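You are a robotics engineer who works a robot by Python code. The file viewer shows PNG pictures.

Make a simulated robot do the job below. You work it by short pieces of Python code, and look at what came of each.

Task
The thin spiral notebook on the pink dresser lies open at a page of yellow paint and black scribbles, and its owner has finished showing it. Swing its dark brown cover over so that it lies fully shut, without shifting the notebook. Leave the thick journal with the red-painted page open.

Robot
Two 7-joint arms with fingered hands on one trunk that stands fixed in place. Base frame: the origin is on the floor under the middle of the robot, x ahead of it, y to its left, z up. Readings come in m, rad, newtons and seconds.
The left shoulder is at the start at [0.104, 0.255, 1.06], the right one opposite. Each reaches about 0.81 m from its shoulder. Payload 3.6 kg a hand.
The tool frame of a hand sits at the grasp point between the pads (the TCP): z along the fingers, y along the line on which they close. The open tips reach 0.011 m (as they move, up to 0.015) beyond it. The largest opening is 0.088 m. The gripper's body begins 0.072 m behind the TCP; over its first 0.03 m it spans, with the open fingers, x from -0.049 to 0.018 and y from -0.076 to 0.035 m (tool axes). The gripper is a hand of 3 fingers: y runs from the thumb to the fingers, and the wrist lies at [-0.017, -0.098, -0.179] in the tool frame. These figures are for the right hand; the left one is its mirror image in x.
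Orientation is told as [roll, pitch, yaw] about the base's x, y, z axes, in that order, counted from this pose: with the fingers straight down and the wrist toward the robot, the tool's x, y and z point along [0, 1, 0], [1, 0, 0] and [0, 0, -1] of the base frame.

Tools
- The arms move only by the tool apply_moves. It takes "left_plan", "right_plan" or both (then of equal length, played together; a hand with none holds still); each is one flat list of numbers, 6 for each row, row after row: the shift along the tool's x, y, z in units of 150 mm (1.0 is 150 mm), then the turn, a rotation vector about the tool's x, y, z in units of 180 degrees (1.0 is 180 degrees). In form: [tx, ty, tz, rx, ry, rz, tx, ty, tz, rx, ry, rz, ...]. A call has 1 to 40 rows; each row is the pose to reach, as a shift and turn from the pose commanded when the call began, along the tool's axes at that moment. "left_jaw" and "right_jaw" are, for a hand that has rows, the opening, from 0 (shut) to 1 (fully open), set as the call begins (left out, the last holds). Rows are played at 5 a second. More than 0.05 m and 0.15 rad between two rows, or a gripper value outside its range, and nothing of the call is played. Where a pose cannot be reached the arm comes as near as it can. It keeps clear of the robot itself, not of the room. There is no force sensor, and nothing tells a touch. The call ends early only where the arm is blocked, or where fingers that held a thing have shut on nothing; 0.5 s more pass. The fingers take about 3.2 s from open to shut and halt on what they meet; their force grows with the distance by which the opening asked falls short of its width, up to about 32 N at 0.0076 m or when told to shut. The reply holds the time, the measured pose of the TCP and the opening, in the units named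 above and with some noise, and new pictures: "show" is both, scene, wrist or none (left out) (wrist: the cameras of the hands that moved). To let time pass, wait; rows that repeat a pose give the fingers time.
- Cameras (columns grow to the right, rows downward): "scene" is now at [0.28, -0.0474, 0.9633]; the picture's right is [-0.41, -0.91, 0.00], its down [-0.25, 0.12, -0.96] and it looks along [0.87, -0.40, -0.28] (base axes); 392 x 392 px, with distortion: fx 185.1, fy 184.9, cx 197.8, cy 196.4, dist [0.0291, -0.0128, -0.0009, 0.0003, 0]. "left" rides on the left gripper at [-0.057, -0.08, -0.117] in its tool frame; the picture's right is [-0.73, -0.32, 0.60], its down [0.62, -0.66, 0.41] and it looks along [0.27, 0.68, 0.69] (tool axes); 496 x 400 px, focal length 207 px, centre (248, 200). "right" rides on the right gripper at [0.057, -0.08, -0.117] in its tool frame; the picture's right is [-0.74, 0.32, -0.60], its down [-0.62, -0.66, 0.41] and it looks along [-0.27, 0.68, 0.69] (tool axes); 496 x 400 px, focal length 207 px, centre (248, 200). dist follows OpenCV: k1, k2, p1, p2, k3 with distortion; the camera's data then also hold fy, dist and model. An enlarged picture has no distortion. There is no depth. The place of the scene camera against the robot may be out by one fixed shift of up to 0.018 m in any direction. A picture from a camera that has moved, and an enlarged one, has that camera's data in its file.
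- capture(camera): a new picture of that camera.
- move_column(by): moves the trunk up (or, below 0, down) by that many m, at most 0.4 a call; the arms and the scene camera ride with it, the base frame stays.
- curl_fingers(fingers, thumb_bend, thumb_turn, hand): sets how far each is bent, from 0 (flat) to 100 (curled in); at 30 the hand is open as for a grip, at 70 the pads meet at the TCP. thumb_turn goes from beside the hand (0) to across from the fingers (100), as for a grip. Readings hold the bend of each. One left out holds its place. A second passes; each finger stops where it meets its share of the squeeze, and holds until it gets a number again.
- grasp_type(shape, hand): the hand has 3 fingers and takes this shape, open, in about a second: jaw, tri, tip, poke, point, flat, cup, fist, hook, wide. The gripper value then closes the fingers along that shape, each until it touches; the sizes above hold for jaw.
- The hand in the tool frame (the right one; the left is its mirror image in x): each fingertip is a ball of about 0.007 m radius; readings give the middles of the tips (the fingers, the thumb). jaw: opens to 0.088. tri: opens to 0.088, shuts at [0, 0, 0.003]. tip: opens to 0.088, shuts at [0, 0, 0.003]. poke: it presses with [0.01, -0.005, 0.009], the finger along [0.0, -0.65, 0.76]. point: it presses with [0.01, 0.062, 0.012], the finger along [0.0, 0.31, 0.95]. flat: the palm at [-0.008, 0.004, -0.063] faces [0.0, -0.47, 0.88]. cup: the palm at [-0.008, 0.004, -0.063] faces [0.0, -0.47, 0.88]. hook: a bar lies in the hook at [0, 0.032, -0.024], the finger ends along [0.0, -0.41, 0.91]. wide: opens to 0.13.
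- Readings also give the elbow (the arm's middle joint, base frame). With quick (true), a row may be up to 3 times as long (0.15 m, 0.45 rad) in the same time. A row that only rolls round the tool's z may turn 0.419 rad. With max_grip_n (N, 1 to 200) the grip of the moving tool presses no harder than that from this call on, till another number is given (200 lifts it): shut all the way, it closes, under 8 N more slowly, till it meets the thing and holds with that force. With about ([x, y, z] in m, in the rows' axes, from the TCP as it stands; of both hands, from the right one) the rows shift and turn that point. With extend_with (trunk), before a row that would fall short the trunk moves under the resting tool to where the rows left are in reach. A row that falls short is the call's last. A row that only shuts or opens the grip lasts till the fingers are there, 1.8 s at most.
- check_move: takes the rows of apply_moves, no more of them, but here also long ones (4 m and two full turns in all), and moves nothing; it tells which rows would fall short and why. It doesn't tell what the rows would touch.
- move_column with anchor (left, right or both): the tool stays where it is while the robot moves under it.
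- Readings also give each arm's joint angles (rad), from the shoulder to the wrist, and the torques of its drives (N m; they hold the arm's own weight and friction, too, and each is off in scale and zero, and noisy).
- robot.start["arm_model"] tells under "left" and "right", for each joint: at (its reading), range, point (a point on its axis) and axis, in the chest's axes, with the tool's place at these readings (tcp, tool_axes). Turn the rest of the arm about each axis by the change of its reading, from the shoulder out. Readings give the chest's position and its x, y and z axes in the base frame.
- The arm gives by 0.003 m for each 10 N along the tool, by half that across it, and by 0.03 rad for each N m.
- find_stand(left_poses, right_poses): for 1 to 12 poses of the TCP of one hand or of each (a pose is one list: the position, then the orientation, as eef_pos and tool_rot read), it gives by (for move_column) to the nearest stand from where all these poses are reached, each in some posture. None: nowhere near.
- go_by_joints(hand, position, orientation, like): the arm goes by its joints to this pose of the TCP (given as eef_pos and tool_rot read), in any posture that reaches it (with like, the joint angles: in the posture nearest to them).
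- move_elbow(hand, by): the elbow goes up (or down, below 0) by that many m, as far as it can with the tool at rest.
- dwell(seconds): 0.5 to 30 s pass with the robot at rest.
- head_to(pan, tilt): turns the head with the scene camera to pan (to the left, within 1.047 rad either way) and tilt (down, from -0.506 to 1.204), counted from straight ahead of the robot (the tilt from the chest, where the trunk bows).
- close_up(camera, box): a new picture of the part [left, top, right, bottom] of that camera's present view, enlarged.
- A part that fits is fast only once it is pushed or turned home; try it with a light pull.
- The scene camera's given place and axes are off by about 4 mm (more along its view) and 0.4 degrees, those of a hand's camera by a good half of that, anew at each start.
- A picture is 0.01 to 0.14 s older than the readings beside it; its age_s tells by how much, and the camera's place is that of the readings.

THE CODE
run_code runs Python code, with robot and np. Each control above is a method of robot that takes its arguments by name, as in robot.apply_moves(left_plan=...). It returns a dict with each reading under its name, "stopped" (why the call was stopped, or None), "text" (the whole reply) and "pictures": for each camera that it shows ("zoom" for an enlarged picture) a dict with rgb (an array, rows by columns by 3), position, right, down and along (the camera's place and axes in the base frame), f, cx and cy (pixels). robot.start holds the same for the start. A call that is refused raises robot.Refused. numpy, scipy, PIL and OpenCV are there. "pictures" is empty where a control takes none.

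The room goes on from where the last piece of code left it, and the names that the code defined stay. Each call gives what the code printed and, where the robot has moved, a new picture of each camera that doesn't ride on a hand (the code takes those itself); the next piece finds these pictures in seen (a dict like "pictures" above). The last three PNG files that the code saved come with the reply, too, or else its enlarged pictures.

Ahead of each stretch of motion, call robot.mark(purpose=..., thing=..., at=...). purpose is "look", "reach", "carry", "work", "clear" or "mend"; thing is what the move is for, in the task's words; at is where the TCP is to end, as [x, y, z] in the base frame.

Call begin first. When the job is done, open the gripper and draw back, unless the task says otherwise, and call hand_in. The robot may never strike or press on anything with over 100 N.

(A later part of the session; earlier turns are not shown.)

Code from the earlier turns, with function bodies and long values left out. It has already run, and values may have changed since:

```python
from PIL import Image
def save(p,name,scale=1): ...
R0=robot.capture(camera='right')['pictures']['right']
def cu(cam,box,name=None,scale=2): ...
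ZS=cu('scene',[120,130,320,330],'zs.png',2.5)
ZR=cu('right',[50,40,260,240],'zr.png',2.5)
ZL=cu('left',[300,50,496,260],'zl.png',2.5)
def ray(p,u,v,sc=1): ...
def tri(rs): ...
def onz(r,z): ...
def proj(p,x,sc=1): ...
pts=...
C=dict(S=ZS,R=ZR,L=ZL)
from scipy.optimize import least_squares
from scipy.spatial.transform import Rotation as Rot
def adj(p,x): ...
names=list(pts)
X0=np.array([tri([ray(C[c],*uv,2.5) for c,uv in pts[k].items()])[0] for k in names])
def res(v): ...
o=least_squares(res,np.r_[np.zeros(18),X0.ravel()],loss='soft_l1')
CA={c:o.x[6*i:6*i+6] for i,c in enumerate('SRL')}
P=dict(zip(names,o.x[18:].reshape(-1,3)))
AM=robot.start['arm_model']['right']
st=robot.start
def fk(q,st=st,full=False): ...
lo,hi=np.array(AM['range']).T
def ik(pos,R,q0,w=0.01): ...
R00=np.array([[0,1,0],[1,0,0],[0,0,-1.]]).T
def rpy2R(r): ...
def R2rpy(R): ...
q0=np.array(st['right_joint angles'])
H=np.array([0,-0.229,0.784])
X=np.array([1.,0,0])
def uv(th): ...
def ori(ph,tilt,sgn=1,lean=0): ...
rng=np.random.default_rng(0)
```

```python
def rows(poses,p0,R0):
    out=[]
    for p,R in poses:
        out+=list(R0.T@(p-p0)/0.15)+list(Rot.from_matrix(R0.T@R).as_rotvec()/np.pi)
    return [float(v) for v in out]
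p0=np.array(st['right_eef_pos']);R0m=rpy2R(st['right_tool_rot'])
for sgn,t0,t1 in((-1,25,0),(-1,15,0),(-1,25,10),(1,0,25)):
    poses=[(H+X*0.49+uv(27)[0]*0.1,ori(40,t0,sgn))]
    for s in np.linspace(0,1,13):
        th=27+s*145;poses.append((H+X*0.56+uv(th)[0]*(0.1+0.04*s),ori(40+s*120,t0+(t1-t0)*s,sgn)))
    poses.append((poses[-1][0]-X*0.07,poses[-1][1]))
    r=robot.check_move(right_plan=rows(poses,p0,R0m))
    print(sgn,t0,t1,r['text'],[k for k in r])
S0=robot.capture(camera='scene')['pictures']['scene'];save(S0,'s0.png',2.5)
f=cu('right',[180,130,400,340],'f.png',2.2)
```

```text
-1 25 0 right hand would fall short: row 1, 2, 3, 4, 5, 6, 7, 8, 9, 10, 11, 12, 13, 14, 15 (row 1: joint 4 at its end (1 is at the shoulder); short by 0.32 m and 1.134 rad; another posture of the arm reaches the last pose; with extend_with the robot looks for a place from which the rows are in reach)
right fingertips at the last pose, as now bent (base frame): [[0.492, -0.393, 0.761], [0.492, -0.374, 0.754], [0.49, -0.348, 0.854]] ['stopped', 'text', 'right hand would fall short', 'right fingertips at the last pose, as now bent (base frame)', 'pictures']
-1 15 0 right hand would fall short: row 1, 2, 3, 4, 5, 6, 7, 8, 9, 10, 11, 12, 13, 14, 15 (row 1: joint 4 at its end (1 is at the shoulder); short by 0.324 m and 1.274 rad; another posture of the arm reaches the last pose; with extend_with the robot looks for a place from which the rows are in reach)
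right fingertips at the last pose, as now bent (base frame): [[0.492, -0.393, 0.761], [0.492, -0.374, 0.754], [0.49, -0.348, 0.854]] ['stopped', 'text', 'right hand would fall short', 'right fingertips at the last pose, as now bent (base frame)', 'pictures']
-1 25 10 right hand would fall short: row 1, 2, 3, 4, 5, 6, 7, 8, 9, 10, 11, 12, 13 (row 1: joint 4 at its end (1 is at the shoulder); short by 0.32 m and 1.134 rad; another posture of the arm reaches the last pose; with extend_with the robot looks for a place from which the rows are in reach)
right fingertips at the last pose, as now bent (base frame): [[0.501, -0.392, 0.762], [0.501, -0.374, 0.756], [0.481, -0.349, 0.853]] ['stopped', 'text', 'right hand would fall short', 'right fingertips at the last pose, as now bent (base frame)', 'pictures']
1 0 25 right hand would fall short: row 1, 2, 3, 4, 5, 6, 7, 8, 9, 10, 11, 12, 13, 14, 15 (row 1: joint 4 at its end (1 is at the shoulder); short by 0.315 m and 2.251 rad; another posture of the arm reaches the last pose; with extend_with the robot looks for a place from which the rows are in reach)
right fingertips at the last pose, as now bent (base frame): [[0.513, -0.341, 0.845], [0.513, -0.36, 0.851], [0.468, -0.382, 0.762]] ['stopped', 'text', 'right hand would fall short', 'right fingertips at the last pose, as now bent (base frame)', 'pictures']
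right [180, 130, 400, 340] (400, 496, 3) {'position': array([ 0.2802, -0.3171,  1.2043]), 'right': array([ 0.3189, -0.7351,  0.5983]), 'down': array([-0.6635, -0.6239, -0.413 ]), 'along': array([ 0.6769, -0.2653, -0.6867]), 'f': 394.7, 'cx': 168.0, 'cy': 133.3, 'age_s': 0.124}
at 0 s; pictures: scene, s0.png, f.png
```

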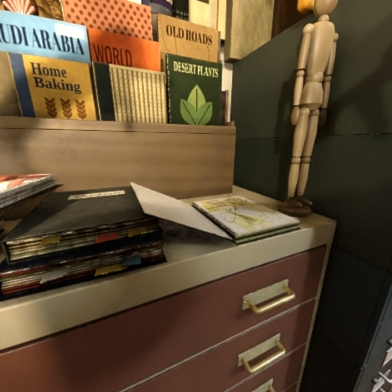

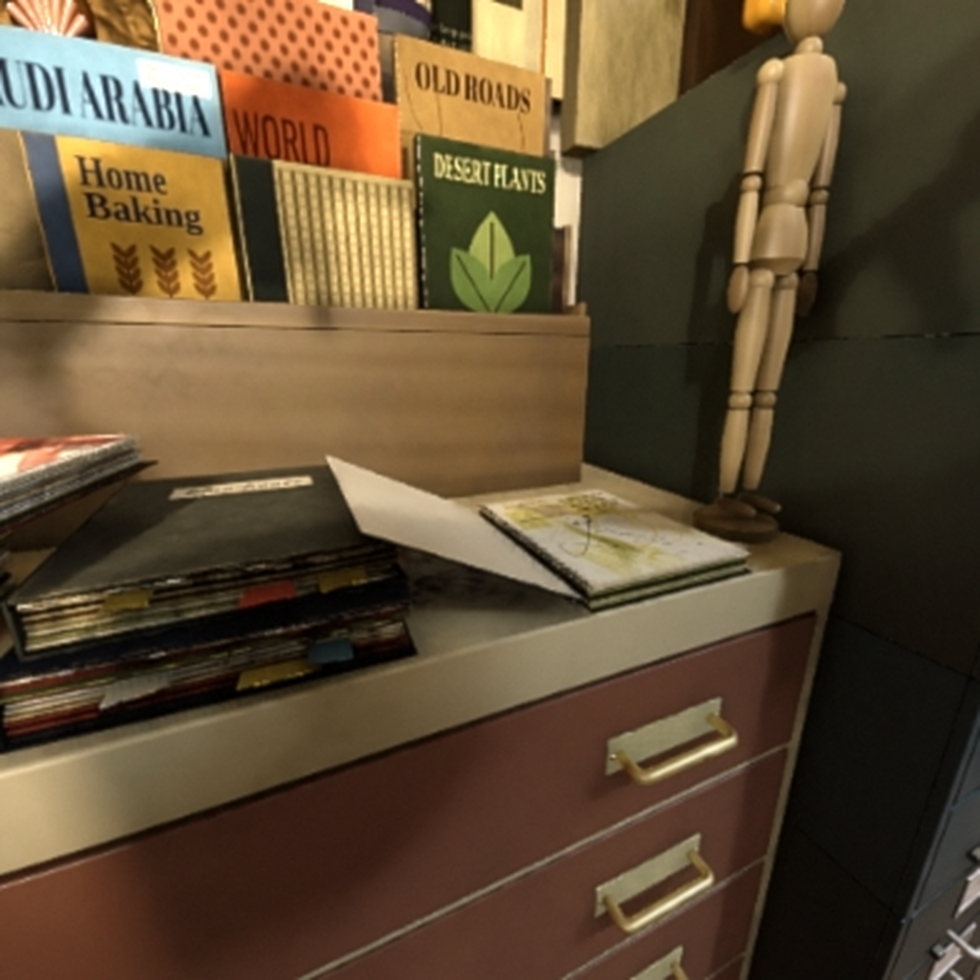

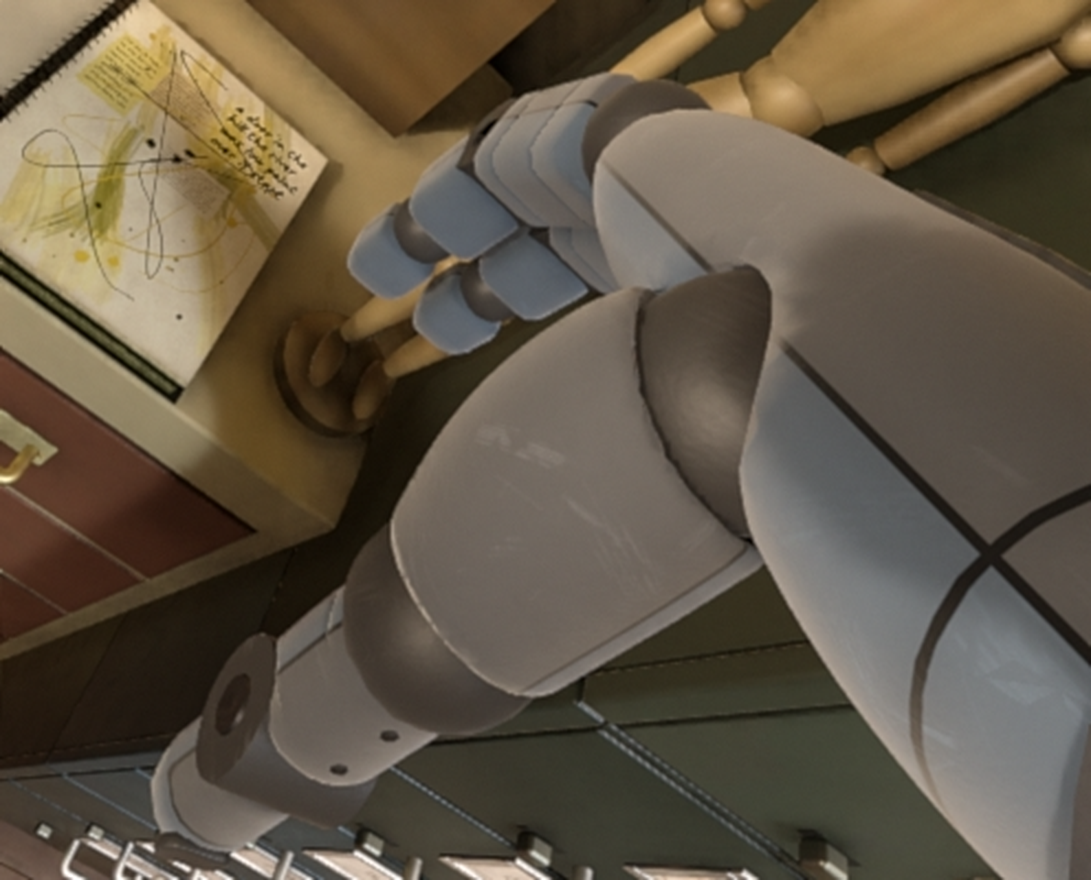

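```python
R0a=adj(R0,CA['R']);ZRa=adj(ZR,CA['R']);ZSa=adj(ZS,CA['S']);S0a=adj(S0,CA['S'])
import cv2
def sray(p,u,v,sc=1):
    u=(u+0.5)/sc-0.5; v=(v+0.5)/sc-0.5
    K=np.array([[p['f'],0,p['cx']],[0,p['fy'],p['cy']],[0,0,1.]])
    x,y=cv2.undistortPoints(np.array([[[u,v]]],float),K,np.array(p['dist']))[0,0]
    d=p['along']+x*p['right']+y*p['down'];return p['position'],d/np.linalg.norm(d)
print('cab floor corner',onz(ray(R0a,285,628,2),0))
print('dresser corner',tri([ray(R0a,480,510,2),sray(S0a,840,553,2.5)]))
print('mannequin base',tri([ray(ZRa,1042,890,2.5),ray(ZSa,853,378,2.5)]))
print('mannequin neck',tri([ray(R0a,848,212,2),sray(S0a,808,47,2.5)]))
print('mannequin shoulder',tri([ray(R0a,777,192,2),sray(S0a,770,70,2.5)]))
# vertical front edge of cabinet
a=ray(R0a,390,628,2);b=sray(S0a,905,920,2.5)
t=np.linalg.solve(np.c_[a[1][:2],-b[1][:2]],(b[0]-a[0])[:2]);print('cab edge?',a[0]+a[1]*t[0],b[0]+b[1]*t[1])
for uvv in[(600,680),(645,735),(740,690),(795,762),(595,597),(700,650)]:
    o_,d_=ray(R0a,*uvv,2);print(uvv,d_,[ (o_+d_*(y-o_[1])/d_[1]).round(3) for y in(-.6,-.75,-.85)])
print('dresser edge',onz(ray(ZRa,300,520,2.5),0.768),onz(ray(ZSa,400,625,2.5),0.768))
# all postures for start pose
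def sols(p,R,n=60):
    out=[]
    for i in range(n):
        q,e=ik(p,R,rng.uniform(lo,hi),w=0.003)
        if e<0.003: out.append(q)
    return sorted(out,key=lambda q:q[0])
for q in sols(H+X*0.56+uv(27)[0]*0.1,ori(40,25,-1),40): print(q.round(2),fk(q,full=True)[2][3].round(2))
```

```text
cab floor corner [ 0.4286 -0.5483  0.    ]
dresser corner (array([ 0.5428, -0.5345,  0.7647]), [array([-0.0007, -0.0002, -0.0003]), array([0.0007, 0.0002, 0.0003])])
mannequin base (array([ 0.6236, -0.4811,  0.7839]), [array([0.0002, 0.0001, 0.0001]), array([-0.0002, -0.0001, -0.0001])])
mannequin neck (array([ 0.6268, -0.4848,  1.2111]), [array([0.0005, 0.001 , 0.0012]), array([-0.0005, -0.001 , -0.0012])])
mannequin shoulder (array([ 0.6282, -0.4443,  1.1876]), [array([0.0004, 0.001 , 0.0011]), array([-0.0004, -0.001 , -0.0011])])
cab edge? [ 0.4291 -0.5891  0.5159] [ 0.4291 -0.5891  0.3647]
(600, 680) [ 0.2501 -0.7067 -0.6618] [array([ 0.38 , -0.6  ,  0.942]), array([ 0.433, -0.75 ,  0.802]), array([ 0.468, -0.85 ,  0.708])]
(645, 735) [ 0.1906 -0.7743 -0.6034] [array([ 0.349, -0.6  ,  0.987]), array([ 0.386, -0.75 ,  0.87 ]), array([ 0.411, -0.85 ,  0.792])]
(740, 690) [ 0.2948 -0.8376 -0.46  ] [array([ 0.379, -0.6  ,  1.052]), array([ 0.432, -0.75 ,  0.969]), array([ 0.467, -0.85 ,  0.915])]
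(795, 762) [ 0.2158 -0.8874 -0.4074] [array([ 0.348, -0.6  ,  1.077]), array([ 0.385, -0.75 ,  1.008]), array([ 0.409, -0.85 ,  0.963])]
(595, 597) [ 0.3863 -0.651  -0.6534] [array([ 0.447, -0.6  ,  0.923]), array([ 0.536, -0.75 ,  0.773]), array([ 0.596, -0.85 ,  0.672])]
(700, 650) [ 0.3416 -0.792  -0.506 ] [array([ 0.402, -0.6  ,  1.026]), array([ 0.466, -0.75 ,  0.931]), array([ 0.509, -0.85 ,  0.867])]
dresser edge [ 0.5429 -0.1208  0.768 ] [ 0.5354 -0.1542  0.768 ]
[ 0.   -0.37 -0.11  2.    1.89  0.1  -1.59] [ 0.07 -0.14  0.77]
[ 0.   -0.37 -0.11  2.   -1.26 -0.1   1.56] [ 0.07 -0.14  0.77]
[ 0.   -0.37 -0.11  2.   -1.26 -0.1   1.56] [ 0.07 -0.14  0.77]
[ 0.   -0.35 -0.12  2.    1.84  0.12 -1.53] [ 0.07 -0.14  0.77]
[ 0.01 -0.35 -0.13  2.   -1.32 -0.12  1.63] [ 0.07 -0.15  0.77]
[ 0.01 -0.31 -0.15  2.   -1.36 -0.17  1.7 ] [ 0.07 -0.16  0.76]
[ 0.02 -0.27 -0.18  2.    1.76  0.2  -1.4 ] [ 0.07 -0.17  0.76]
[ 0.05 -0.13 -0.28  2.   -1.39 -0.36  1.85] [ 0.08 -0.21  0.75]
[ 0.05 -0.12 -0.28  2.   -1.39 -0.37  1.85] [ 0.08 -0.21  0.75]
[ 0.22  0.24 -0.58  2.    1.84  0.78 -1.12] [ 0.13 -0.31  0.75]
[ 0.27  0.31 -0.66  2.    1.87  0.87 -1.08] [ 0.14 -0.33  0.76]
[ 0.4   0.44 -0.84  2.   -1.2  -1.05  2.14] [ 0.18 -0.37  0.78]
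[ 0.51  0.52 -0.97  2.    1.99  1.17 -0.95] [ 0.2  -0.39  0.79]
[ 0.52  0.52 -0.99  2.   -1.15 -1.18  2.2 ] [ 0.2  -0.39  0.8 ]
[ 0.54  0.54 -1.02  2.    2.    1.21 -0.93] [ 0.21 -0.39  0.8 ]
[ 0.84  0.63 -1.37  2.   -1.01 -1.45  2.35] [ 0.26 -0.42  0.84]
[ 0.98  0.65 -1.53  2.    2.19  1.55 -0.73] [ 0.29 -0.42  0.87]
[ 1.06  0.65 -1.64  2.   -0.9  -1.62  2.46] [ 0.3  -0.42  0.88]
[ 1.3   0.61 -1.92  2.   -0.77 -1.77  2.6 ] [ 0.34 -0.41  0.92]
[ 1.41  0.57 -2.05  2.   -0.69 -1.84  2.69] [ 0.36 -0.4   0.95]
[ 1.59  0.46 -2.27  2.    2.62  1.95 -0.29] [ 0.38 -0.37  0.98]
at 0 s; pictures: none, as the robot has not moved
```

```python
def swing(sgn,ph0,ph1,t0,t1,n=13,r0=0.1,r1=0.14,yaw1=0):
    out=[]
    for s in np.linspace(0,1,n):
        th=27+s*143
        out.append((H+X*0.56+uv(th)[0]*(r0+(r1-r0)*s),Rot.from_rotvec([0,0,np.radians(yaw1*s)]).as_matrix()@ori(ph0+s*(ph1-ph0),t0+(t1-t0)*s,sgn)))
    return out
mid=(lo+hi)/2;half=(hi-lo)/2
def ik2(pos,R,qp):
    def f(q):
        p,RR=fk(q)
        return np.r_[(p-pos)*5,Rot.from_matrix(RR@R.T).as_rotvec(),0.02*(q-qp),0.01*((q-mid)/half)**6]
    o=least_squares(f,np.clip(qp,lo+.031,hi-.031),bounds=(lo+.03,hi-.03))
    return o.x,np.linalg.norm(o.fun[:6])
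cands=[(-1,45,155,25,5,[0.22,0.24,-0.58,2,1.84,0.78,-1.12]),
(-1,45,155,25,5,[0.22,0.24,-0.58,2,-1.3,-0.78,2.02]),
(1,50,150,10,25,[0.2,0.5,-0.2,2.3,-0.5,-0.9,-1.6]),
(1,50,150,10,25,[0.2,0.5,-0.2,2.3,2.5,0.9,1.5])]
for sgn,ph0,ph1,t0,t1,qs in cands:
    sw=swing(sgn,ph0,ph1,t0,t1)
    pre=(sw[0][0]-X*0.06,sw[0][1])
    q,e=ik2(*pre,np.array(qs));qpre=q
    print('==',sgn,'pre',q.round(2),round(e,3))
    for i,(p,R) in enumerate(sw):
        q,e=ik2(p,R,q)
        if i%3==0: print('  ',q.round(2),round(e,3))
    path=[fk(q0+(qpre-q0)*s) for s in np.linspace(0,1,13)[1:]]
    print(np.array([p for p,R in path])[1::2].round(2).tolist(), 'rot',np.degrees(sum(Rot.from_matrix(a[1]@b[1].T).magnitude() for a,b in zip(path,[fk(q0)]+path))))
    print(robot.check_move(right_plan=rows(path+sw,p0,R0m))['text'][:400])
```

```text
== -1 pre [ 0.05  0.27 -0.62  2.16  1.75  0.83 -1.03] 0.0
   [ 0.21  0.23 -0.58  2.    1.85  0.79 -1.04] 0.0
   [ 0.2   0.13 -0.45  2.14  2.03  0.85 -0.86] 0.0
   [ 0.2   0.09 -0.27  2.25  2.33  0.96 -0.71] 0.0
   [ 0.19  0.1  -0.04  2.27  2.7   1.06 -0.51] 0.0
   [ 0.24  0.84 -0.46  2.14  2.83  1.1   0.71] 0.112
[[0.41, -0.32, 1.04], [0.46, -0.26, 1.0], [0.49, -0.22, 0.97], [0.52, -0.2, 0.94], [0.52, -0.17, 0.89], [0.5, -0.14, 0.83]] rot 140.02543926116604
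right hand would fall short: row 24, 25 (row 24: joint 5 at its end (1 is at the shoulder); short by 0.014 m and 0.087 rad; another posture of the arm reaches the last pose; with extend_with the robot looks for a place from which the rows are in reach)
right fingertips at the last pose, as now bent (base frame): [[0.566, -0.396, 0.769], [0.566, -0.377, 0.761], [0.555, -0.344, 0.857]]
== -1 pre [ 0.05  0.27 -0.62  2.15 -1.39 -0.83  2.12] 0.0
   [ 0.21  0.23 -0.57  2.   -1.29 -0.79  2.1 ] 0.0
   [ 0.19  0.12 -0.44  2.14 -1.12 -0.84  2.27] 0.0
   [ 0.19  0.05 -0.24  2.25 -0.81 -0.93  2.39] 0.0
   [ 0.19 -0.01  0.02  2.27 -0.42 -1.01  2.51] 0.0
   [ 0.2  -0.07  0.27  2.17 -0.02 -1.06  2.59] 0.0
[[0.45, -0.42, 1.03], [0.51, -0.45, 0.95], [0.55, -0.44, 0.88], [0.55, -0.38, 0.82], [0.54, -0.28, 0.8], [0.5, -0.14, 0.83]] rot 101.70543441800518
every row is in reach
right fingertips at the last pose, as now bent (base frame): [[0.566, -0.396, 0.769], [0.566, -0.377, 0.761], [0.555, -0.344, 0.857]]
== 1 pre [ 0.2   0.44 -0.6   2.38 -0.19 -0.92 -1.68] 0.0
   [ 0.38  0.41 -0.59  2.2  -0.07 -0.88 -1.7 ] 0.0
   [ 0.3   0.41 -0.36  2.3   0.1  -0.74 -1.49] 0.0
   [ 0.18  0.42 -0.1   2.31  0.34 -0.54 -1.27] 0.0
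   [ 0.06  0.44  0.1   2.19  0.62 -0.28 -1.09] 0.0
   [-0.02  0.51  0.08  1.96  0.86  0.04 -0.88] 0.0
[[0.42, -0.4, 1.02], [0.46, -0.4, 0.94], [0.49, -0.38, 0.87], [0.51, -0.33, 0.82], [0.52, -0.24, 0.8], [0.5, -0.14, 0.83]] rot 144.86404868080479
every row is in reach
right fingertips at the last pose, as now bent (base frame): [[0.583, -0.334, 0.845], [0.583, -0.351, 0.855], [0.538, -0.389, 0.77]]
== 1 pre [ 0.42  0.65 -0.86  2.38  2.83  0.99  1.82] 0.004
   [ 1.08  0.79 -1.44  2.19  2.83  1.02  2.35] 0.013
   [ 0.95  0.94 -1.21  2.3   2.74  0.87  2.76] 0.0
   [ 0.38  0.92 -0.51  2.3   2.72  0.56  2.97] 0.0
   [ 0.05  0.56 -0.03  2.18  2.83  0.21  2.97] 0.075
   [ 0.02  0.15  0.15  1.96  2.83 -0.04  2.97] 0.256
[[0.38, -0.27, 1.06], [0.4, -0.2, 1.08], [0.44, -0.19, 1.1], [0.5, -0.2, 1.07], [0.53, -0.19, 0.97], [0.5, -0.14, 0.83]] rot 242.76829507116256
every row is in reach
right fingertips at the last pose, as now bent (base frame): [[0.583, -0.334, 0.845], [0.583, -0.351, 0.855], [0.538, -0.389, 0.77]]
at 0 s; pictures: scene
```

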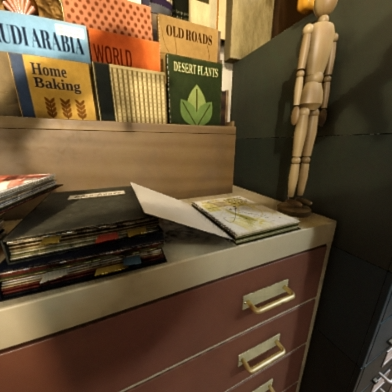

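```python
def sm(s): return s*s*(3-2*s)
TH0=27.0
Rg=ori(38,20,-1)
pg=H+X*0.568+uv(TH0)[0]*0.105
ppre=pg.copy();ppre[0]=0.495
qpre,e=ik2(ppre,Rg,np.array([0.05,0.27,-0.62,2.15,-1.39,-0.83,2.12]));print(qpre,e,ppre)
N=17;ss=np.linspace(0,1,N)
B=np.array([np.sin(np.pi*k*ss) for k in(1,2,3)]).T
def qs_(v): return q0+np.outer(ss,qpre-q0)+B@v.reshape(3,7)
def cost(v):
    Q=qs_(v);F=[fk(q) for q in Q];Pp=np.array([f[0] for f in F])
    r=[0.25*np.diff(Q,axis=0).ravel(),6*np.diff(Pp,axis=0).ravel(),np.array([Rot.from_matrix(a[1]@b[1].T).as_rotvec() for a,b in zip(F[1:],F)]).ravel()]
    r+=[40*np.maximum(0,Pp[:,0]-(0.495+0.25*np.maximum(0,Pp[:,2]-0.87))),4*np.maximum(0,Q[:,3]-2.38),2*np.maximum(0,Q[:,5]+0.55),20*np.maximum(0,-0.39-Pp[:,1]),20*np.maximum(0,0.825-Pp[:,2])]
    return np.concatenate(r)
o=least_squares(cost,np.zeros(21),max_nfev=40)
Q=qs_(o.x)
for q in Q:
    p,R,pp=fk(q,full=True);print(q.round(2),p.round(3),'z',R[:,2].round(2),'elb',pp[3].round(2),'wr',pp[5].round(2))
app=[fk(q) for q in Q[1:]]
sw=swing(-1,38,172,20,0,r0=0.105,r1=0.135)
print(robot.check_move(right_plan=rows(app+sw+[(sw[-1][0]-X*0.07,sw[-1][1])],p0,R0m))['text'])
```

```text
[ 0.0584  0.2611 -0.664   2.11   -1.5644 -0.8839  2.122 ] 0.0001737052185787963 [ 0.495  -0.1354  0.8317]
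[ 0.39  1.58  0.76  2.32  1.77 -1.77  0.78] [ 0.357 -0.373  1.09 ] z [ 0. -0. -1.] elb [ 0.12 -0.57  1.09] wr [ 0.26 -0.39  1.27]
[ 0.32  1.53  0.72  2.34  1.69 -1.66  0.79] [ 0.382 -0.364  1.066] z [ 0.03  0.07 -1.  ] elb [ 0.12 -0.57  1.07] wr [ 0.28 -0.39  1.24]
[ 0.25  1.48  0.68  2.36  1.61 -1.54  0.81] [ 0.403 -0.353  1.042] z [ 0.06  0.14 -0.99] elb [ 0.13 -0.57  1.05] wr [ 0.3  -0.4   1.21]
[ 0.19  1.43  0.63  2.38  1.54 -1.41  0.81] [ 0.421 -0.34   1.02 ] z [ 0.08  0.22 -0.97] elb [ 0.13 -0.57  1.03] wr [ 0.31 -0.4   1.18]
[ 0.14  1.39  0.55  2.38  1.46 -1.26  0.82] [ 0.439 -0.325  0.998] z [ 0.11  0.3  -0.95] elb [ 0.13 -0.56  1.02] wr [ 0.32 -0.4   1.15]
[ 0.11  1.35  0.46  2.38  1.37 -1.11  0.83] [ 0.456 -0.312  0.977] z [ 0.15  0.38 -0.91] elb [ 0.12 -0.56  1.  ] wr [ 0.33 -0.4   1.12]
[ 0.08  1.31  0.36  2.38  1.25 -0.95  0.87] [ 0.472 -0.3    0.954] z [ 0.21  0.45 -0.87] elb [ 0.12 -0.56  0.99] wr [ 0.34 -0.4   1.08]
[ 0.06  1.25  0.24  2.38  1.06 -0.81  0.94] [ 0.486 -0.289  0.929] z [ 0.28  0.5  -0.82] elb [ 0.12 -0.55  0.96] wr [ 0.35 -0.39  1.04]
[ 0.04  1.17  0.12  2.38  0.81 -0.69  1.04] [ 0.494 -0.277  0.903] z [ 0.36  0.53 -0.77] elb [ 0.11 -0.54  0.94] wr [ 0.34 -0.38  0.99]
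[ 0.02  1.07 -0.    2.39  0.5  -0.6   1.18] [ 0.497 -0.261  0.879] z [ 0.44  0.55 -0.71] elb [ 0.1  -0.53  0.91] wr [ 0.33 -0.36  0.95]
[ 0.    0.96 -0.12  2.39  0.15 -0.55  1.35] [ 0.496 -0.242  0.861] z [ 0.53  0.55 -0.65] elb [ 0.09 -0.51  0.88] wr [ 0.32 -0.34  0.92]
[-0.01  0.83 -0.23  2.39 -0.23 -0.54  1.53] [ 0.493 -0.222  0.848] z [ 0.62  0.54 -0.58] elb [ 0.08 -0.48  0.84] wr [ 0.31 -0.31  0.88]
[-0.02  0.7  -0.33  2.37 -0.58 -0.56  1.7 ] [ 0.492 -0.204  0.842] z [ 0.71  0.5  -0.5 ] elb [ 0.07 -0.45  0.82] wr [ 0.3  -0.27  0.86]
[-0.01  0.58 -0.42  2.33 -0.9  -0.62  1.85] [ 0.492 -0.189  0.838] z [ 0.79  0.44 -0.44] elb [ 0.07 -0.41  0.79] wr [ 0.29 -0.24  0.84]
[ 0.    0.46 -0.5   2.27 -1.16 -0.7   1.97] [ 0.494 -0.174  0.835] z [ 0.85  0.36 -0.38] elb [ 0.07 -0.38  0.78] wr [ 0.29 -0.2   0.82]
[ 0.03  0.36 -0.59  2.19 -1.38 -0.79  2.05] [ 0.496 -0.157  0.831] z [ 0.9   0.28 -0.32] elb [ 0.07 -0.35  0.76] wr [ 0.29 -0.17  0.81]
[ 0.06  0.26 -0.66  2.11 -1.56 -0.88  2.12] [ 0.495 -0.135  0.832] z [ 0.94  0.21 -0.27] elb [ 0.08 -0.32  0.75] wr [ 0.29 -0.13  0.8 ]
every row is in reach
right fingertips at the last pose, as now bent (base frame): [[0.492, -0.377, 0.761], [0.492, -0.357, 0.758], [0.49, -0.353, 0.86]]
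at 0 s; pictures: scene
```

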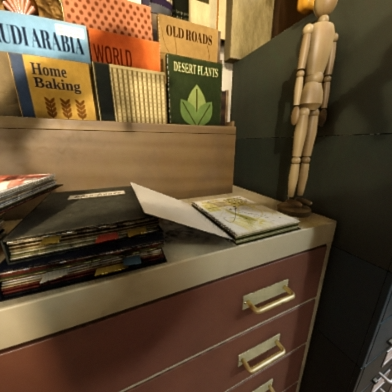

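```python
vopt=o.x.copy()
def qat(s): return q0+s*(qpre-q0)+np.array([np.sin(np.pi*k*s) for k in(1,2,3)])@vopt.reshape(3,7)
def ease(n,a=0.6):
    s=np.linspace(0,1,n+1)[1:];return (1-a)*s+a*sm(s)
def steps(poses,p,R):
    A=[(p,R)]+poses
    return max(np.linalg.norm(a[0]-b[0]) for a,b in zip(A,A[1:])),max(Rot.from_matrix(a[1]@b[1].T).magnitude() for a,b in zip(A,A[1:]))
d0=p0-fk(q0)[0]
app=[]
for s in ease(18):
    p,R=fk(qat(s));app.append((p+d0*(1-s),Rot.from_matrix(R).as_matrix()))
app[-1]=(ppre,Rg)
print(steps(app,p0,R0m))
chk=robot.check_move(right_plan=rows(app+sw,p0,R0m))['text'];print(chk)
assert 'every row' in chk and steps(app,p0,R0m)[0]<0.05 and steps(app,p0,R0m)[1]<0.15
robot.mark(purpose='reach',thing="the spiral notebook's dark brown cover",at=[float(v) for v in ppre])
r=robot.apply_moves(right_plan=rows(app,p0,R0m),right_jaw=0.45,show='both')
print(r['text'])
R1=r['pictures']['right'];S1=r['pictures']['scene'];save(R1,'r1.png',2.2);save(S1,'s1.png',2.5)
```

```text
(np.float64(0.03415888881107839), 0.12948210590498324)
every row is in reach
right fingertips at the last pose, as now bent (base frame): [[0.562, -0.377, 0.761], [0.562, -0.357, 0.758], [0.56, -0.353, 0.86]]
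t: 6.5
left_eef_pos: [0.5294, 0.0713, 1.1694]
left_tool_rot: [0.003, 0.002, 0.0]
left_grip_width: 0.0877
left_shape: jaw
left_bend: [30.0, 30.0, 97.0]
left_fingertips: [[-0.0104, 0.0508, 0.0029], [0.0101, 0.0509, 0.0032], [-0.0001, -0.0511, 0.0009]]
left_joint angles: [2.131, 0.278, -1.019, 1.573, 1.244, -2.016, 1.136]
left_joint torques: [13.18, 0.53, 5.76, -0.98, -0.43, 0.35, 0.22]
left_elbow: [0.3884, 0.3171, 1.1771]
right_eef_pos: [0.4951, -0.1344, 0.8307]
right_tool_rot: [1.161, -0.834, -1.042]
right_grip_width: 0.0375
right_shape: jaw
right_bend: [52.0, 53.0, 100.0]
right_fingertips: [[0.0105, 0.0268, 0.0044], [-0.0102, 0.0266, 0.0046], [-0.0002, -0.0267, 0.003]]
right_joint angles: [0.307, 0.482, -0.974, 2.115, -1.419, -1.237, 2.154]
right_joint torques: [5.49, 2.11, 1.35, 4.41, -0.45, 0.12, -0.13]
right_elbow: [0.1421, -0.3788, 0.7739]
right joints allow a turn about the tool's z of: [1.396, -5.411]
trunk travel left (down, up): [-0.206, 0.551]
chest position: [0.0888, -0.0001, 1.064]
chest axes: [[0.9752, 0.0, -0.2215], [0.0, 1.0, 0.0002], [0.2215, -0.0002, 0.9752]]
head pan, tilt: [-0.428, 0.279]
at 7 s; pictures: scene, r1.png, s1.png
```

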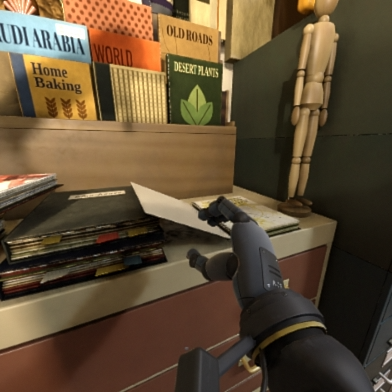

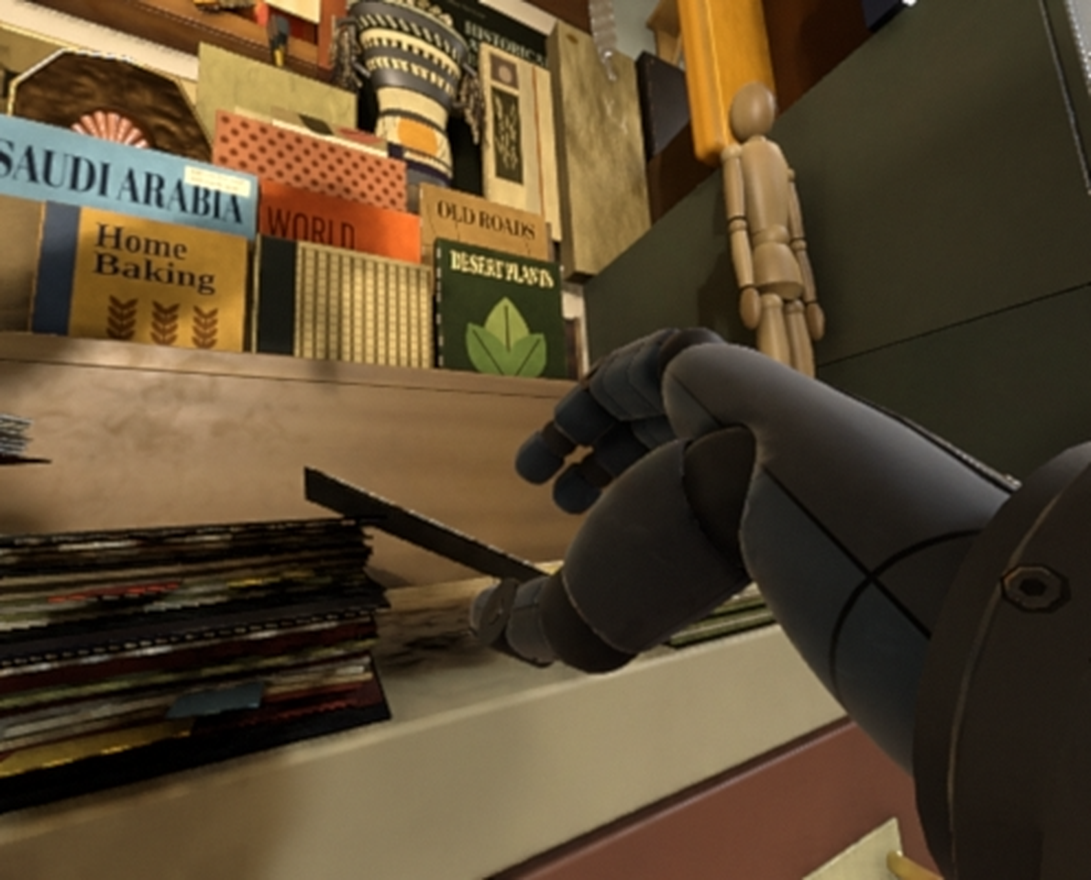

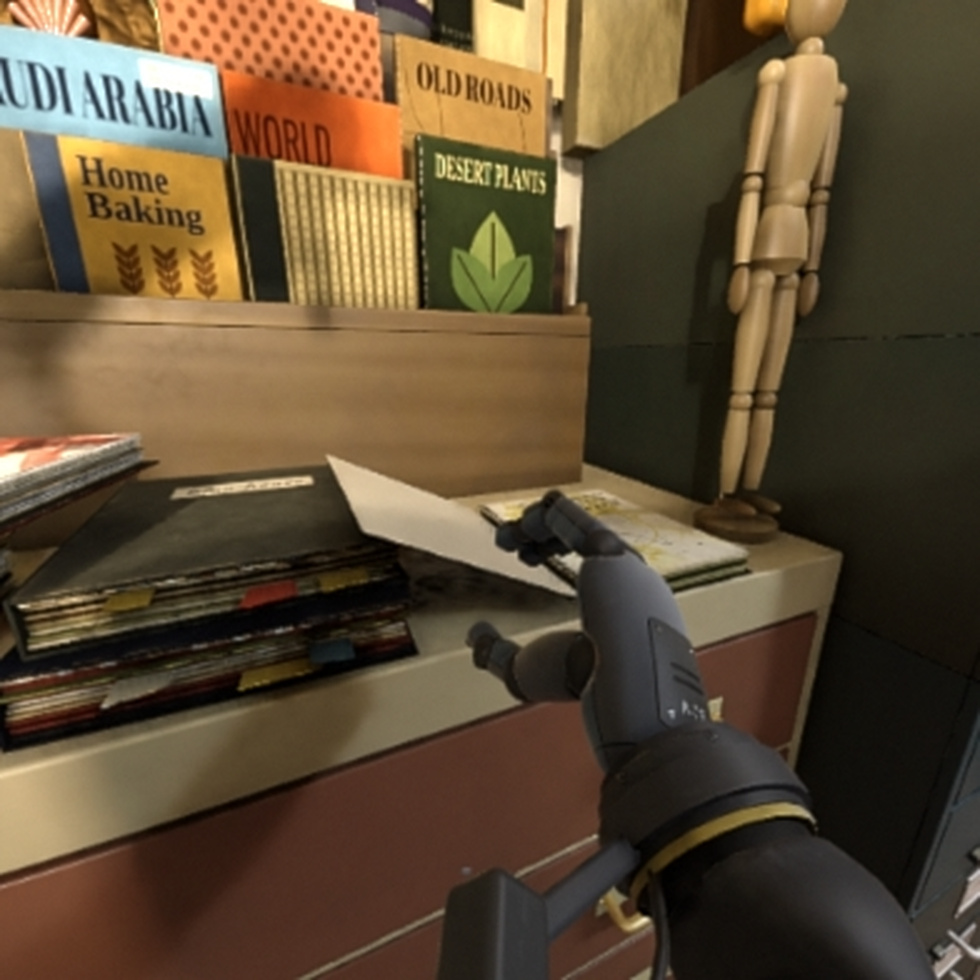

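```python
from PIL import ImageDraw
def tips(r):
    R=rpy2R(r['right_tool_rot']);return np.array(r['right_eef_pos'])+np.array(r['right_fingertips'])@R.T
def overlay(p,name,sc,pts3,balls=(),ca=None):
    im=Image.fromarray((255*(np.asarray(p['rgb'])/255.)**0.6).astype(np.uint8));im=im.resize((int(im.width*sc),int(im.height*sc)),Image.LANCZOS)
    d=ImageDraw.Draw(im);q=adj(p,ca) if ca is not None else p
    for x in pts3:
        u,v=proj(q,x,sc);d.line([u-6,v,u+6,v],fill='red');d.line([u,v-6,u,v+6],fill='red')
    for x in balls:
        u,v=proj(q,x,sc);k=0.007*sc*q['f']/((x-q['position'])@q['along']);d.ellipse([u-k,v-k,u+k,v+k],outline='cyan')
    im.save(name)
T=tips(r);print(T)
balls=list(T)+list(T+X*0.073)
a=cu('right',[110,170,330,350]);overlay(a,'a.png',2.2,P.values(),balls)
b=cu('scene',[130,170,260,300]);overlay(b,'b.png',2.5,P.values(),balls,CA['S'])
c=cu('left',[376,150,496,290]);overlay(c,'c.png',2,P.values(),balls,CA['L'])
```

```text
[[ 0.5083 -0.1408  0.8558]
 [ 0.5084 -0.1569  0.8429]
 [ 0.4889 -0.1184  0.81  ]]
right [110, 170, 330, 350] (400, 496, 3) {'position': array([ 0.3563, -0.0684,  0.8369]), 'right': array([-0.4574, -0.8874, -0.0574]), 'down': array([ 0.1583, -0.0177, -0.9872]), 'along': array([ 0.875 , -0.4606,  0.1486]), 'f': 460.4, 'cx': 310.2, 'cy': 66.7, 'age_s': 0.107}
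scene [130, 170, 260, 300] (392, 392, 3) {'position': array([ 0.2801, -0.0465,  0.9632]), 'right': array([-0.414 , -0.9103,  0.0013]), 'down': array([-0.255 ,  0.1146, -0.9601]), 'along': array([ 0.8738, -0.3979, -0.2795]), 'f': 560.1, 'cx': 204.3, 'cy': 79.9, 'age_s': 0.103}
left [376, 150, 496, 290] (400, 496, 3) {'position': array([0.4482, 0.015 , 1.2868]), 'right': array([-0.3185, -0.7334, -0.6006]), 'down': array([-0.6667,  0.6236, -0.4081]), 'along': array([ 0.6739,  0.2704, -0.6876]), 'f': 592.0, 'cx': -212.6, 'cy': 142.9, 'age_s': 0.118}
at 7 s; pictures: a.png, b.png, c.png
```

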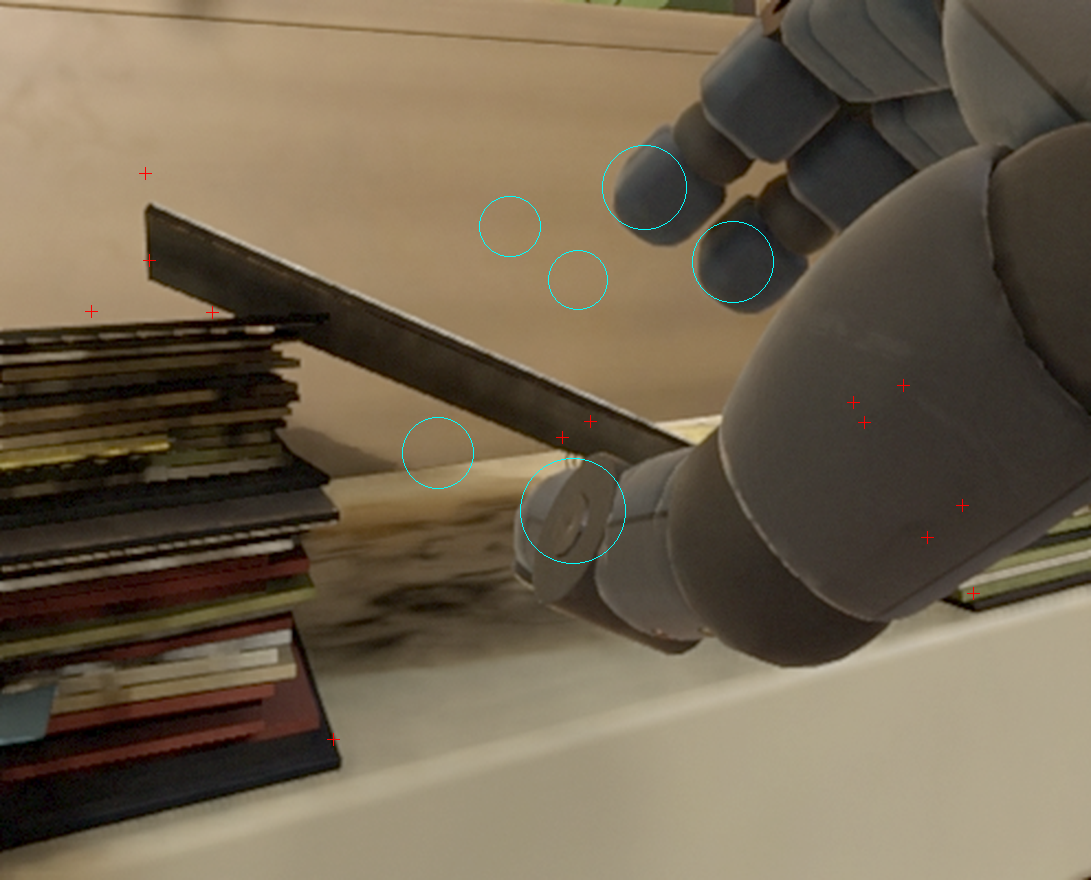

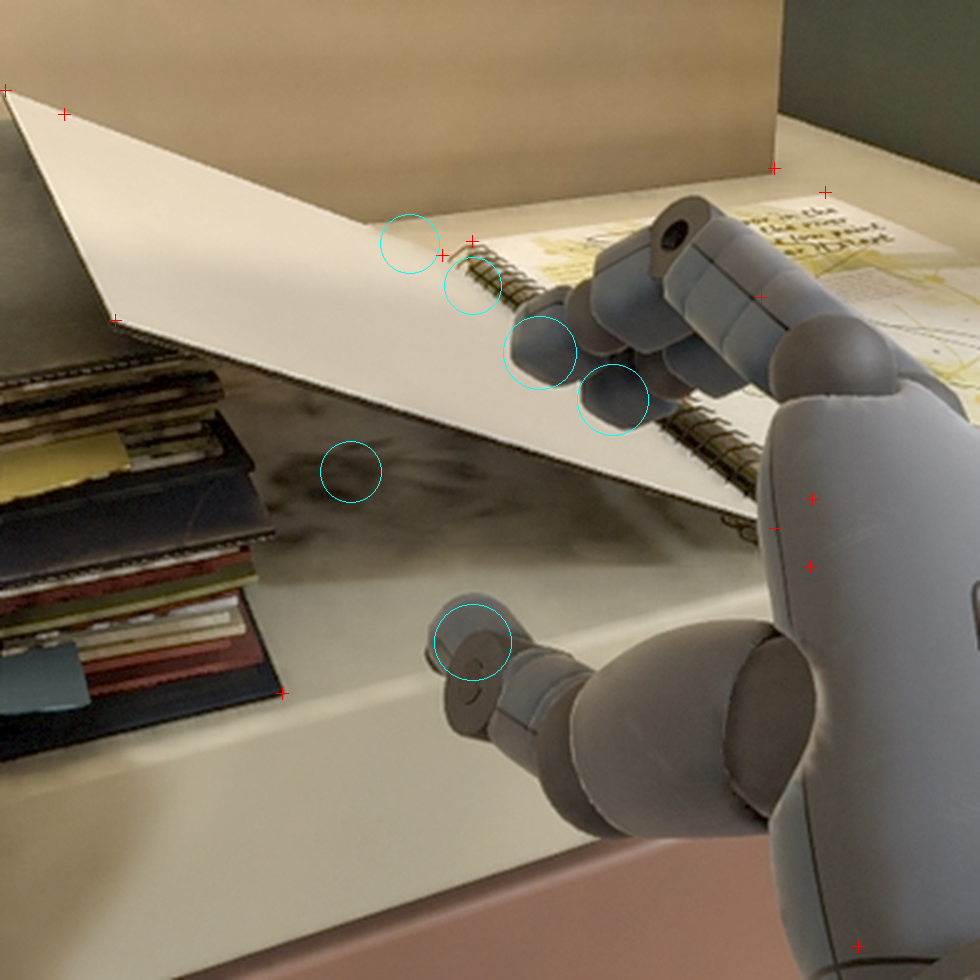

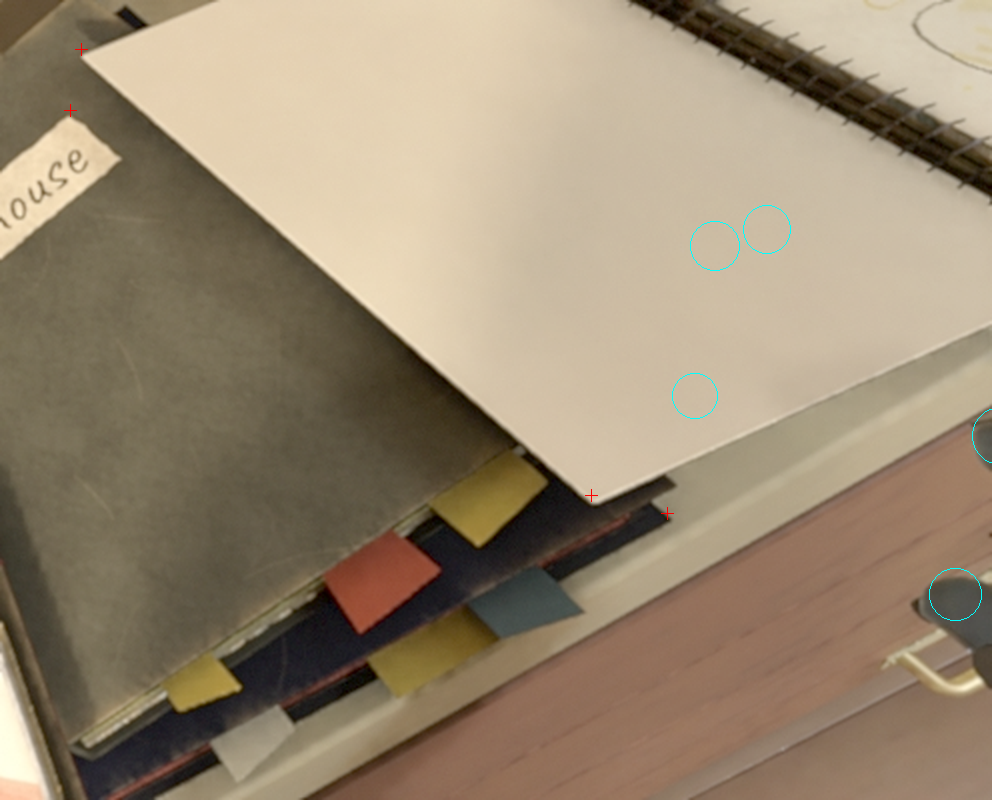

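```python
A1,B1,C1=a,b,c
obs=[(c_,C[c_],k,uv_,2.5) for k,v in pts.items() for c_,uv_ in v.items()]
obs+=[('R',A1,'cov_near',(150,203),2.2),('R',A1,'j_bot_near_r',(341,766),2.2),('R',A1,'back_near_l',(975,611),2.2),('R',A1,'cov_far',(151,273),2.2)]
def adjl(p,x):
    M=np.c_[p['right'],p['down'],p['along']];return adj(p,np.r_[M@x[:3],M@x[3:]])
def res2(v):
    E={c:v[6*i:6*i+6] for i,c in enumerate('SRL')};Pq=dict(zip(names,v[18:].reshape(-1,3)));r_=[]
    for c_,p,k,uv_,sc in obs: r_+=list((proj(adjl(p,E[c_]),Pq[k],sc)-uv_)/(4 if p is A1 else 2.5))
    for t,uv_ in zip(T,[(546,352),(618,398),(473,634)]): r_+=list((proj(adjl(B1,E['S']),t,2.5)-uv_)/7)
    for t,uv_ in zip(T,[(654,197),(740,269)]): r_+=list((proj(adjl(A1,E['R']),t,2.2)-uv_)/7)
    r_+=list(v[0:3]/0.011)+list(v[3:6]/0.005)
    for i in(1,2): r_+=list(v[6*i:6*i+3]/0.0025)+list(v[6*i+3:6*i+6]/0.004)
    zz=[Pq[k][2] for k in('page_far_l','page_far_r','page_near_l','page_near_r','dot')]
    return np.array(r_+list((np.array(zz)-np.mean(zz))/0.001))
o=least_squares(res2,np.r_[np.zeros(18),np.array(list(P.values())).ravel()],loss='soft_l1')
print(o.cost,o.x[:18].reshape(3,6));E={c:o.x[6*i:6*i+6] for i,c in enumerate('SRL')}
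P=dict(zip(names,o.x[18:].reshape(-1,3)))
for k in P: print(k,P[k])
print('mid cover corner',tri([ray(adjl(A1,E['R']),339,520,2.2),ray(adjl(B1,E['S']),273,538,2.5),ray(adjl(C1,E['L']),677,486,2)]))
print('top cover corner',tri([ray(adjl(A1,E['R']),329,316,2.2),ray(adjl(B1,E['S']),245,348,2.5)]))
print('dresser edge',onz(ray(adjl(A1,E['R']),500,745,2.2),P['j_bot_near_r'][2]),onz(ray(adjl(A1,E['R']),1000,613,2.2),P['j_bot_near_r'][2]))
print('thumb knuckle',tri([ray(adjl(A1,E['R']),800,545,2.2),ray(adjl(B1,E['S']),615,755,2.5)]))
print('PIP',tri([ray(adjl(A1,E['R']),775,10,2.2),ray(adjl(B1,E['S']),675,235,2.5)]))
```

```text
12.00498862809328 [[-0.0128  0.0062  0.0008 -0.0026 -0.0082 -0.0012]
 [-0.0019 -0.0021  0.0007 -0.0025  0.0039  0.0016]
 [ 0.0024  0.0005  0.0044 -0.002   0.0003  0.0027]]
cov_near [ 0.5428 -0.0668  0.8596]
cov_far [ 0.7766 -0.0668  0.8594]
cov_hinge_far [ 0.7761 -0.2231  0.7797]
cov_hinge_near [ 0.5439 -0.222   0.7795]
page_far_l [ 0.7713 -0.2341  0.7857]
page_far_r [ 0.7719 -0.4037  0.7859]
page_near_l [ 0.5444 -0.2334  0.7849]
page_near_r [ 0.5439 -0.4012  0.7856]
back_near_l [ 0.544  -0.2337  0.7652]
back_near_r [ 0.5429 -0.406   0.7668]
j_bot_near_r [ 0.5476 -0.0963  0.7654]
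j_top_far_r [ 0.8206 -0.0897  0.8397]
label [ 0.7689 -0.0493  0.8418]
shelf_bot_r [ 0.8734 -0.4467  0.7669]
dot [ 0.6705 -0.302   0.7859]
plate [ 0.5347 -0.252   0.6464]
plate2 [ 0.5346 -0.3814  0.6454]
mid cover corner (array([ 0.545 , -0.0956,  0.8054]), [array([0.0001, 0.0004, 0.0002]), array([-0.0002, -0.0002, -0.0003]), array([ 0.0001, -0.0002,  0.0001])])
top cover corner (array([ 0.569 , -0.0977,  0.8395]), [array([ 0.0001,  0.0006, -0.0001]), array([-0.0001, -0.0006,  0.0001])])
dresser edge [ 0.539  -0.1211  0.7654] [ 0.5383 -0.2358  0.7654]
thumb knuckle (array([ 0.4445, -0.1232,  0.8147]), [array([0.0001, 0.0002, 0.    ]), array([-0.0001, -0.0002, -0.    ])])
PIP (array([ 0.4856, -0.1539,  0.8826]), [array([-0.0005, -0.0009, -0.0001]), array([0.0005, 0.0009, 0.0001])])
at 7 s; pictures: none, as the robot has not moved
```

```python
H=np.array([0,-0.2285,0.782])
pg=H+X*0.568+uv(TH0)[0]*0.103
Rend=ori(172,0,-1,lean=18)
rvs=Rot.from_matrix(Rend@Rg.T).as_rotvec();print(rvs,np.degrees(np.linalg.norm(rvs)))
def swpose(s):
    th=TH0+s*(161.5-TH0)
    return H+X*(0.568-0.010*s**2)+uv(th)[0]*(0.103+0.037*sm(s)),Rot.from_rotvec(rvs*s).as_matrix()@Rg
sw=[swpose(s) for s in ease(23)]
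tp=np.array([[0.01,0.017,0.004],[-0.01,0.017,0.004],[0,-0.017,0.003]])
for s in np.linspace(0,1,7):
    p,R=swpose(s);u,n=uv(TH0+s*(161.5-TH0));t=p+tp@R.T
    print(round(s,2),p,'z',R[:,2].round(2),'x',t[:,0],'n',(t-H)@n,'h',t[:,2])
print(steps(sw,pg,Rg))
ins=[(ppre+(pg-ppre)*s,Rg) for s in ease(5)]
chk=robot.check_move(right_plan=rows(ins+sw+[(sw[-1][0]+np.array([-0.025,0,-0.013]),Rend),(sw[-1][0]+np.array([-0.1,0,0]),Rend)],ppre,Rg))['text'];print(chk)
assert 'every row' in chk
robot.mark(purpose='reach',thing="the spiral notebook's dark brown cover",at=[float(v) for v in pg])
r=robot.apply_moves(right_plan=rows(ins,ppre,Rg),show='both')
def rep(r): print({k:r[k] for k in r if k.startswith('right') or k in('t','stopped')})
rep(r)
a=cu('right',[110,150,340,340]);overlay(a,'a.png',2,[])
b=cu('scene',[120,160,260,300]);overlay(b,'b.png',2.2,[])
c=cu('left',[376,150,496,290]);overlay(c,'c.png',1.5,[])
```

```text
[ 2.2267  0.2679 -0.7877] 136.19517204271708
0.0 [ 0.568  -0.1367  0.8288] z [ 0.94  0.21 -0.27] x [0.5776 0.5776 0.565 ] n [-0.0162 -0.0124  0.0167] h [0.8464 0.8341 0.8154]
0.17 [ 0.5677 -0.1597  0.8623] z [ 0.95  0.18 -0.24] x [0.5774 0.575  0.5659] n [-0.0166 -0.0131  0.0169] h [0.8777 0.8606 0.8538]
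0.33 [ 0.5669 -0.1934  0.889 ] z [ 0.96  0.14 -0.22] x [0.5756 0.5715 0.567 ] n [-0.0173 -0.0139  0.017 ] h [0.8996 0.8802 0.8865]
0.5 [ 0.5655 -0.2375  0.9032] z [ 0.97  0.09 -0.22] x [0.5723 0.5676 0.5679] n [-0.0182 -0.0146  0.0169] h [0.9072 0.8884 0.907 ]
0.67 [ 0.5636 -0.287   0.8985] z [ 0.97  0.05 -0.24] x [0.5679 0.5635 0.5682] n [-0.0188 -0.015   0.0165] h [0.8952 0.8798 0.9079]
0.83 [ 0.5611 -0.3322  0.8719] z [ 0.96  0.02 -0.27] x [0.5626 0.5596 0.5677] n [-0.0191 -0.0151  0.0158] h [0.8615 0.8518 0.8852]
1.0 [ 0.558  -0.3613  0.8264] z [ 0.95  0.   -0.31] x [0.557  0.5562 0.5661] n [-0.019  -0.0152  0.0151] h [0.8105 0.8079 0.8415]
(np.float64(0.016823414054761177), 0.13429662542860307)
every row is in reach
right fingertips at the last pose, as now bent (base frame): [[0.453, -0.373, 0.803], [0.452, -0.353, 0.8], [0.468, -0.356, 0.853]]
{'stopped': None, 't': 8.0, 'right_eef_pos': [0.5672, -0.1366, 0.8277], 'right_tool_rot': [1.161, -0.831, -1.04], 'right_grip_width': 0.0375, 'right_shape': 'jaw', 'right_bend': [52.0, 53.0, 100.0], 'right_fingertips': [[0.0105, 0.0268, 0.0044], [-0.0102, 0.0266, 0.0046], [-0.0002, -0.0267, 0.003]], 'right_joint angles': [0.457, 0.426, -0.913, 1.929, -1.312, -1.143, 2.203], 'right_joint torques': [7.19, 0.75, 1.7, 4.15, -0.49, -0.02, -0.13], 'right_elbow': [0.1899, -0.3623, 0.7777], "right joints allow a turn about the tool's z of": [1.396, -5.585]}
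right [110, 150, 340, 340] (400, 496, 3) {'position': array([ 0.4288, -0.0696,  0.8348]), 'right': array([-0.4553, -0.8884, -0.0581]), 'down': array([ 0.1579, -0.0164, -0.9873]), 'along': array([ 0.8762, -0.4587,  0.1478]), 'f': 436.2, 'cx': 296.4, 'cy': 105.3, 'age_s': 0.106}
scene [120, 160, 260, 300] (392, 392, 3) {'position': array([ 0.2802, -0.0465,  0.9638]), 'right': array([-0.4141, -0.9103,  0.0014]), 'down': array([-0.2552,  0.1146, -0.9601]), 'along': array([ 0.8738, -0.3979, -0.2797]), 'f': 520.2, 'cx': 217.6, 'cy': 102.1, 'age_s': 0.102}
left [376, 150, 496, 290] (400, 496, 3) {'position': array([0.4481, 0.015 , 1.2868]), 'right': array([-0.3184, -0.7335, -0.6006]), 'down': array([-0.6666,  0.6236, -0.4082]), 'along': array([ 0.674 ,  0.2703, -0.6875]), 'f': 592.0, 'cx': -212.6, 'cy': 142.9, 'age_s': 0.117}
at 8 s; pictures: scene, a.png, b.png, c.png
```

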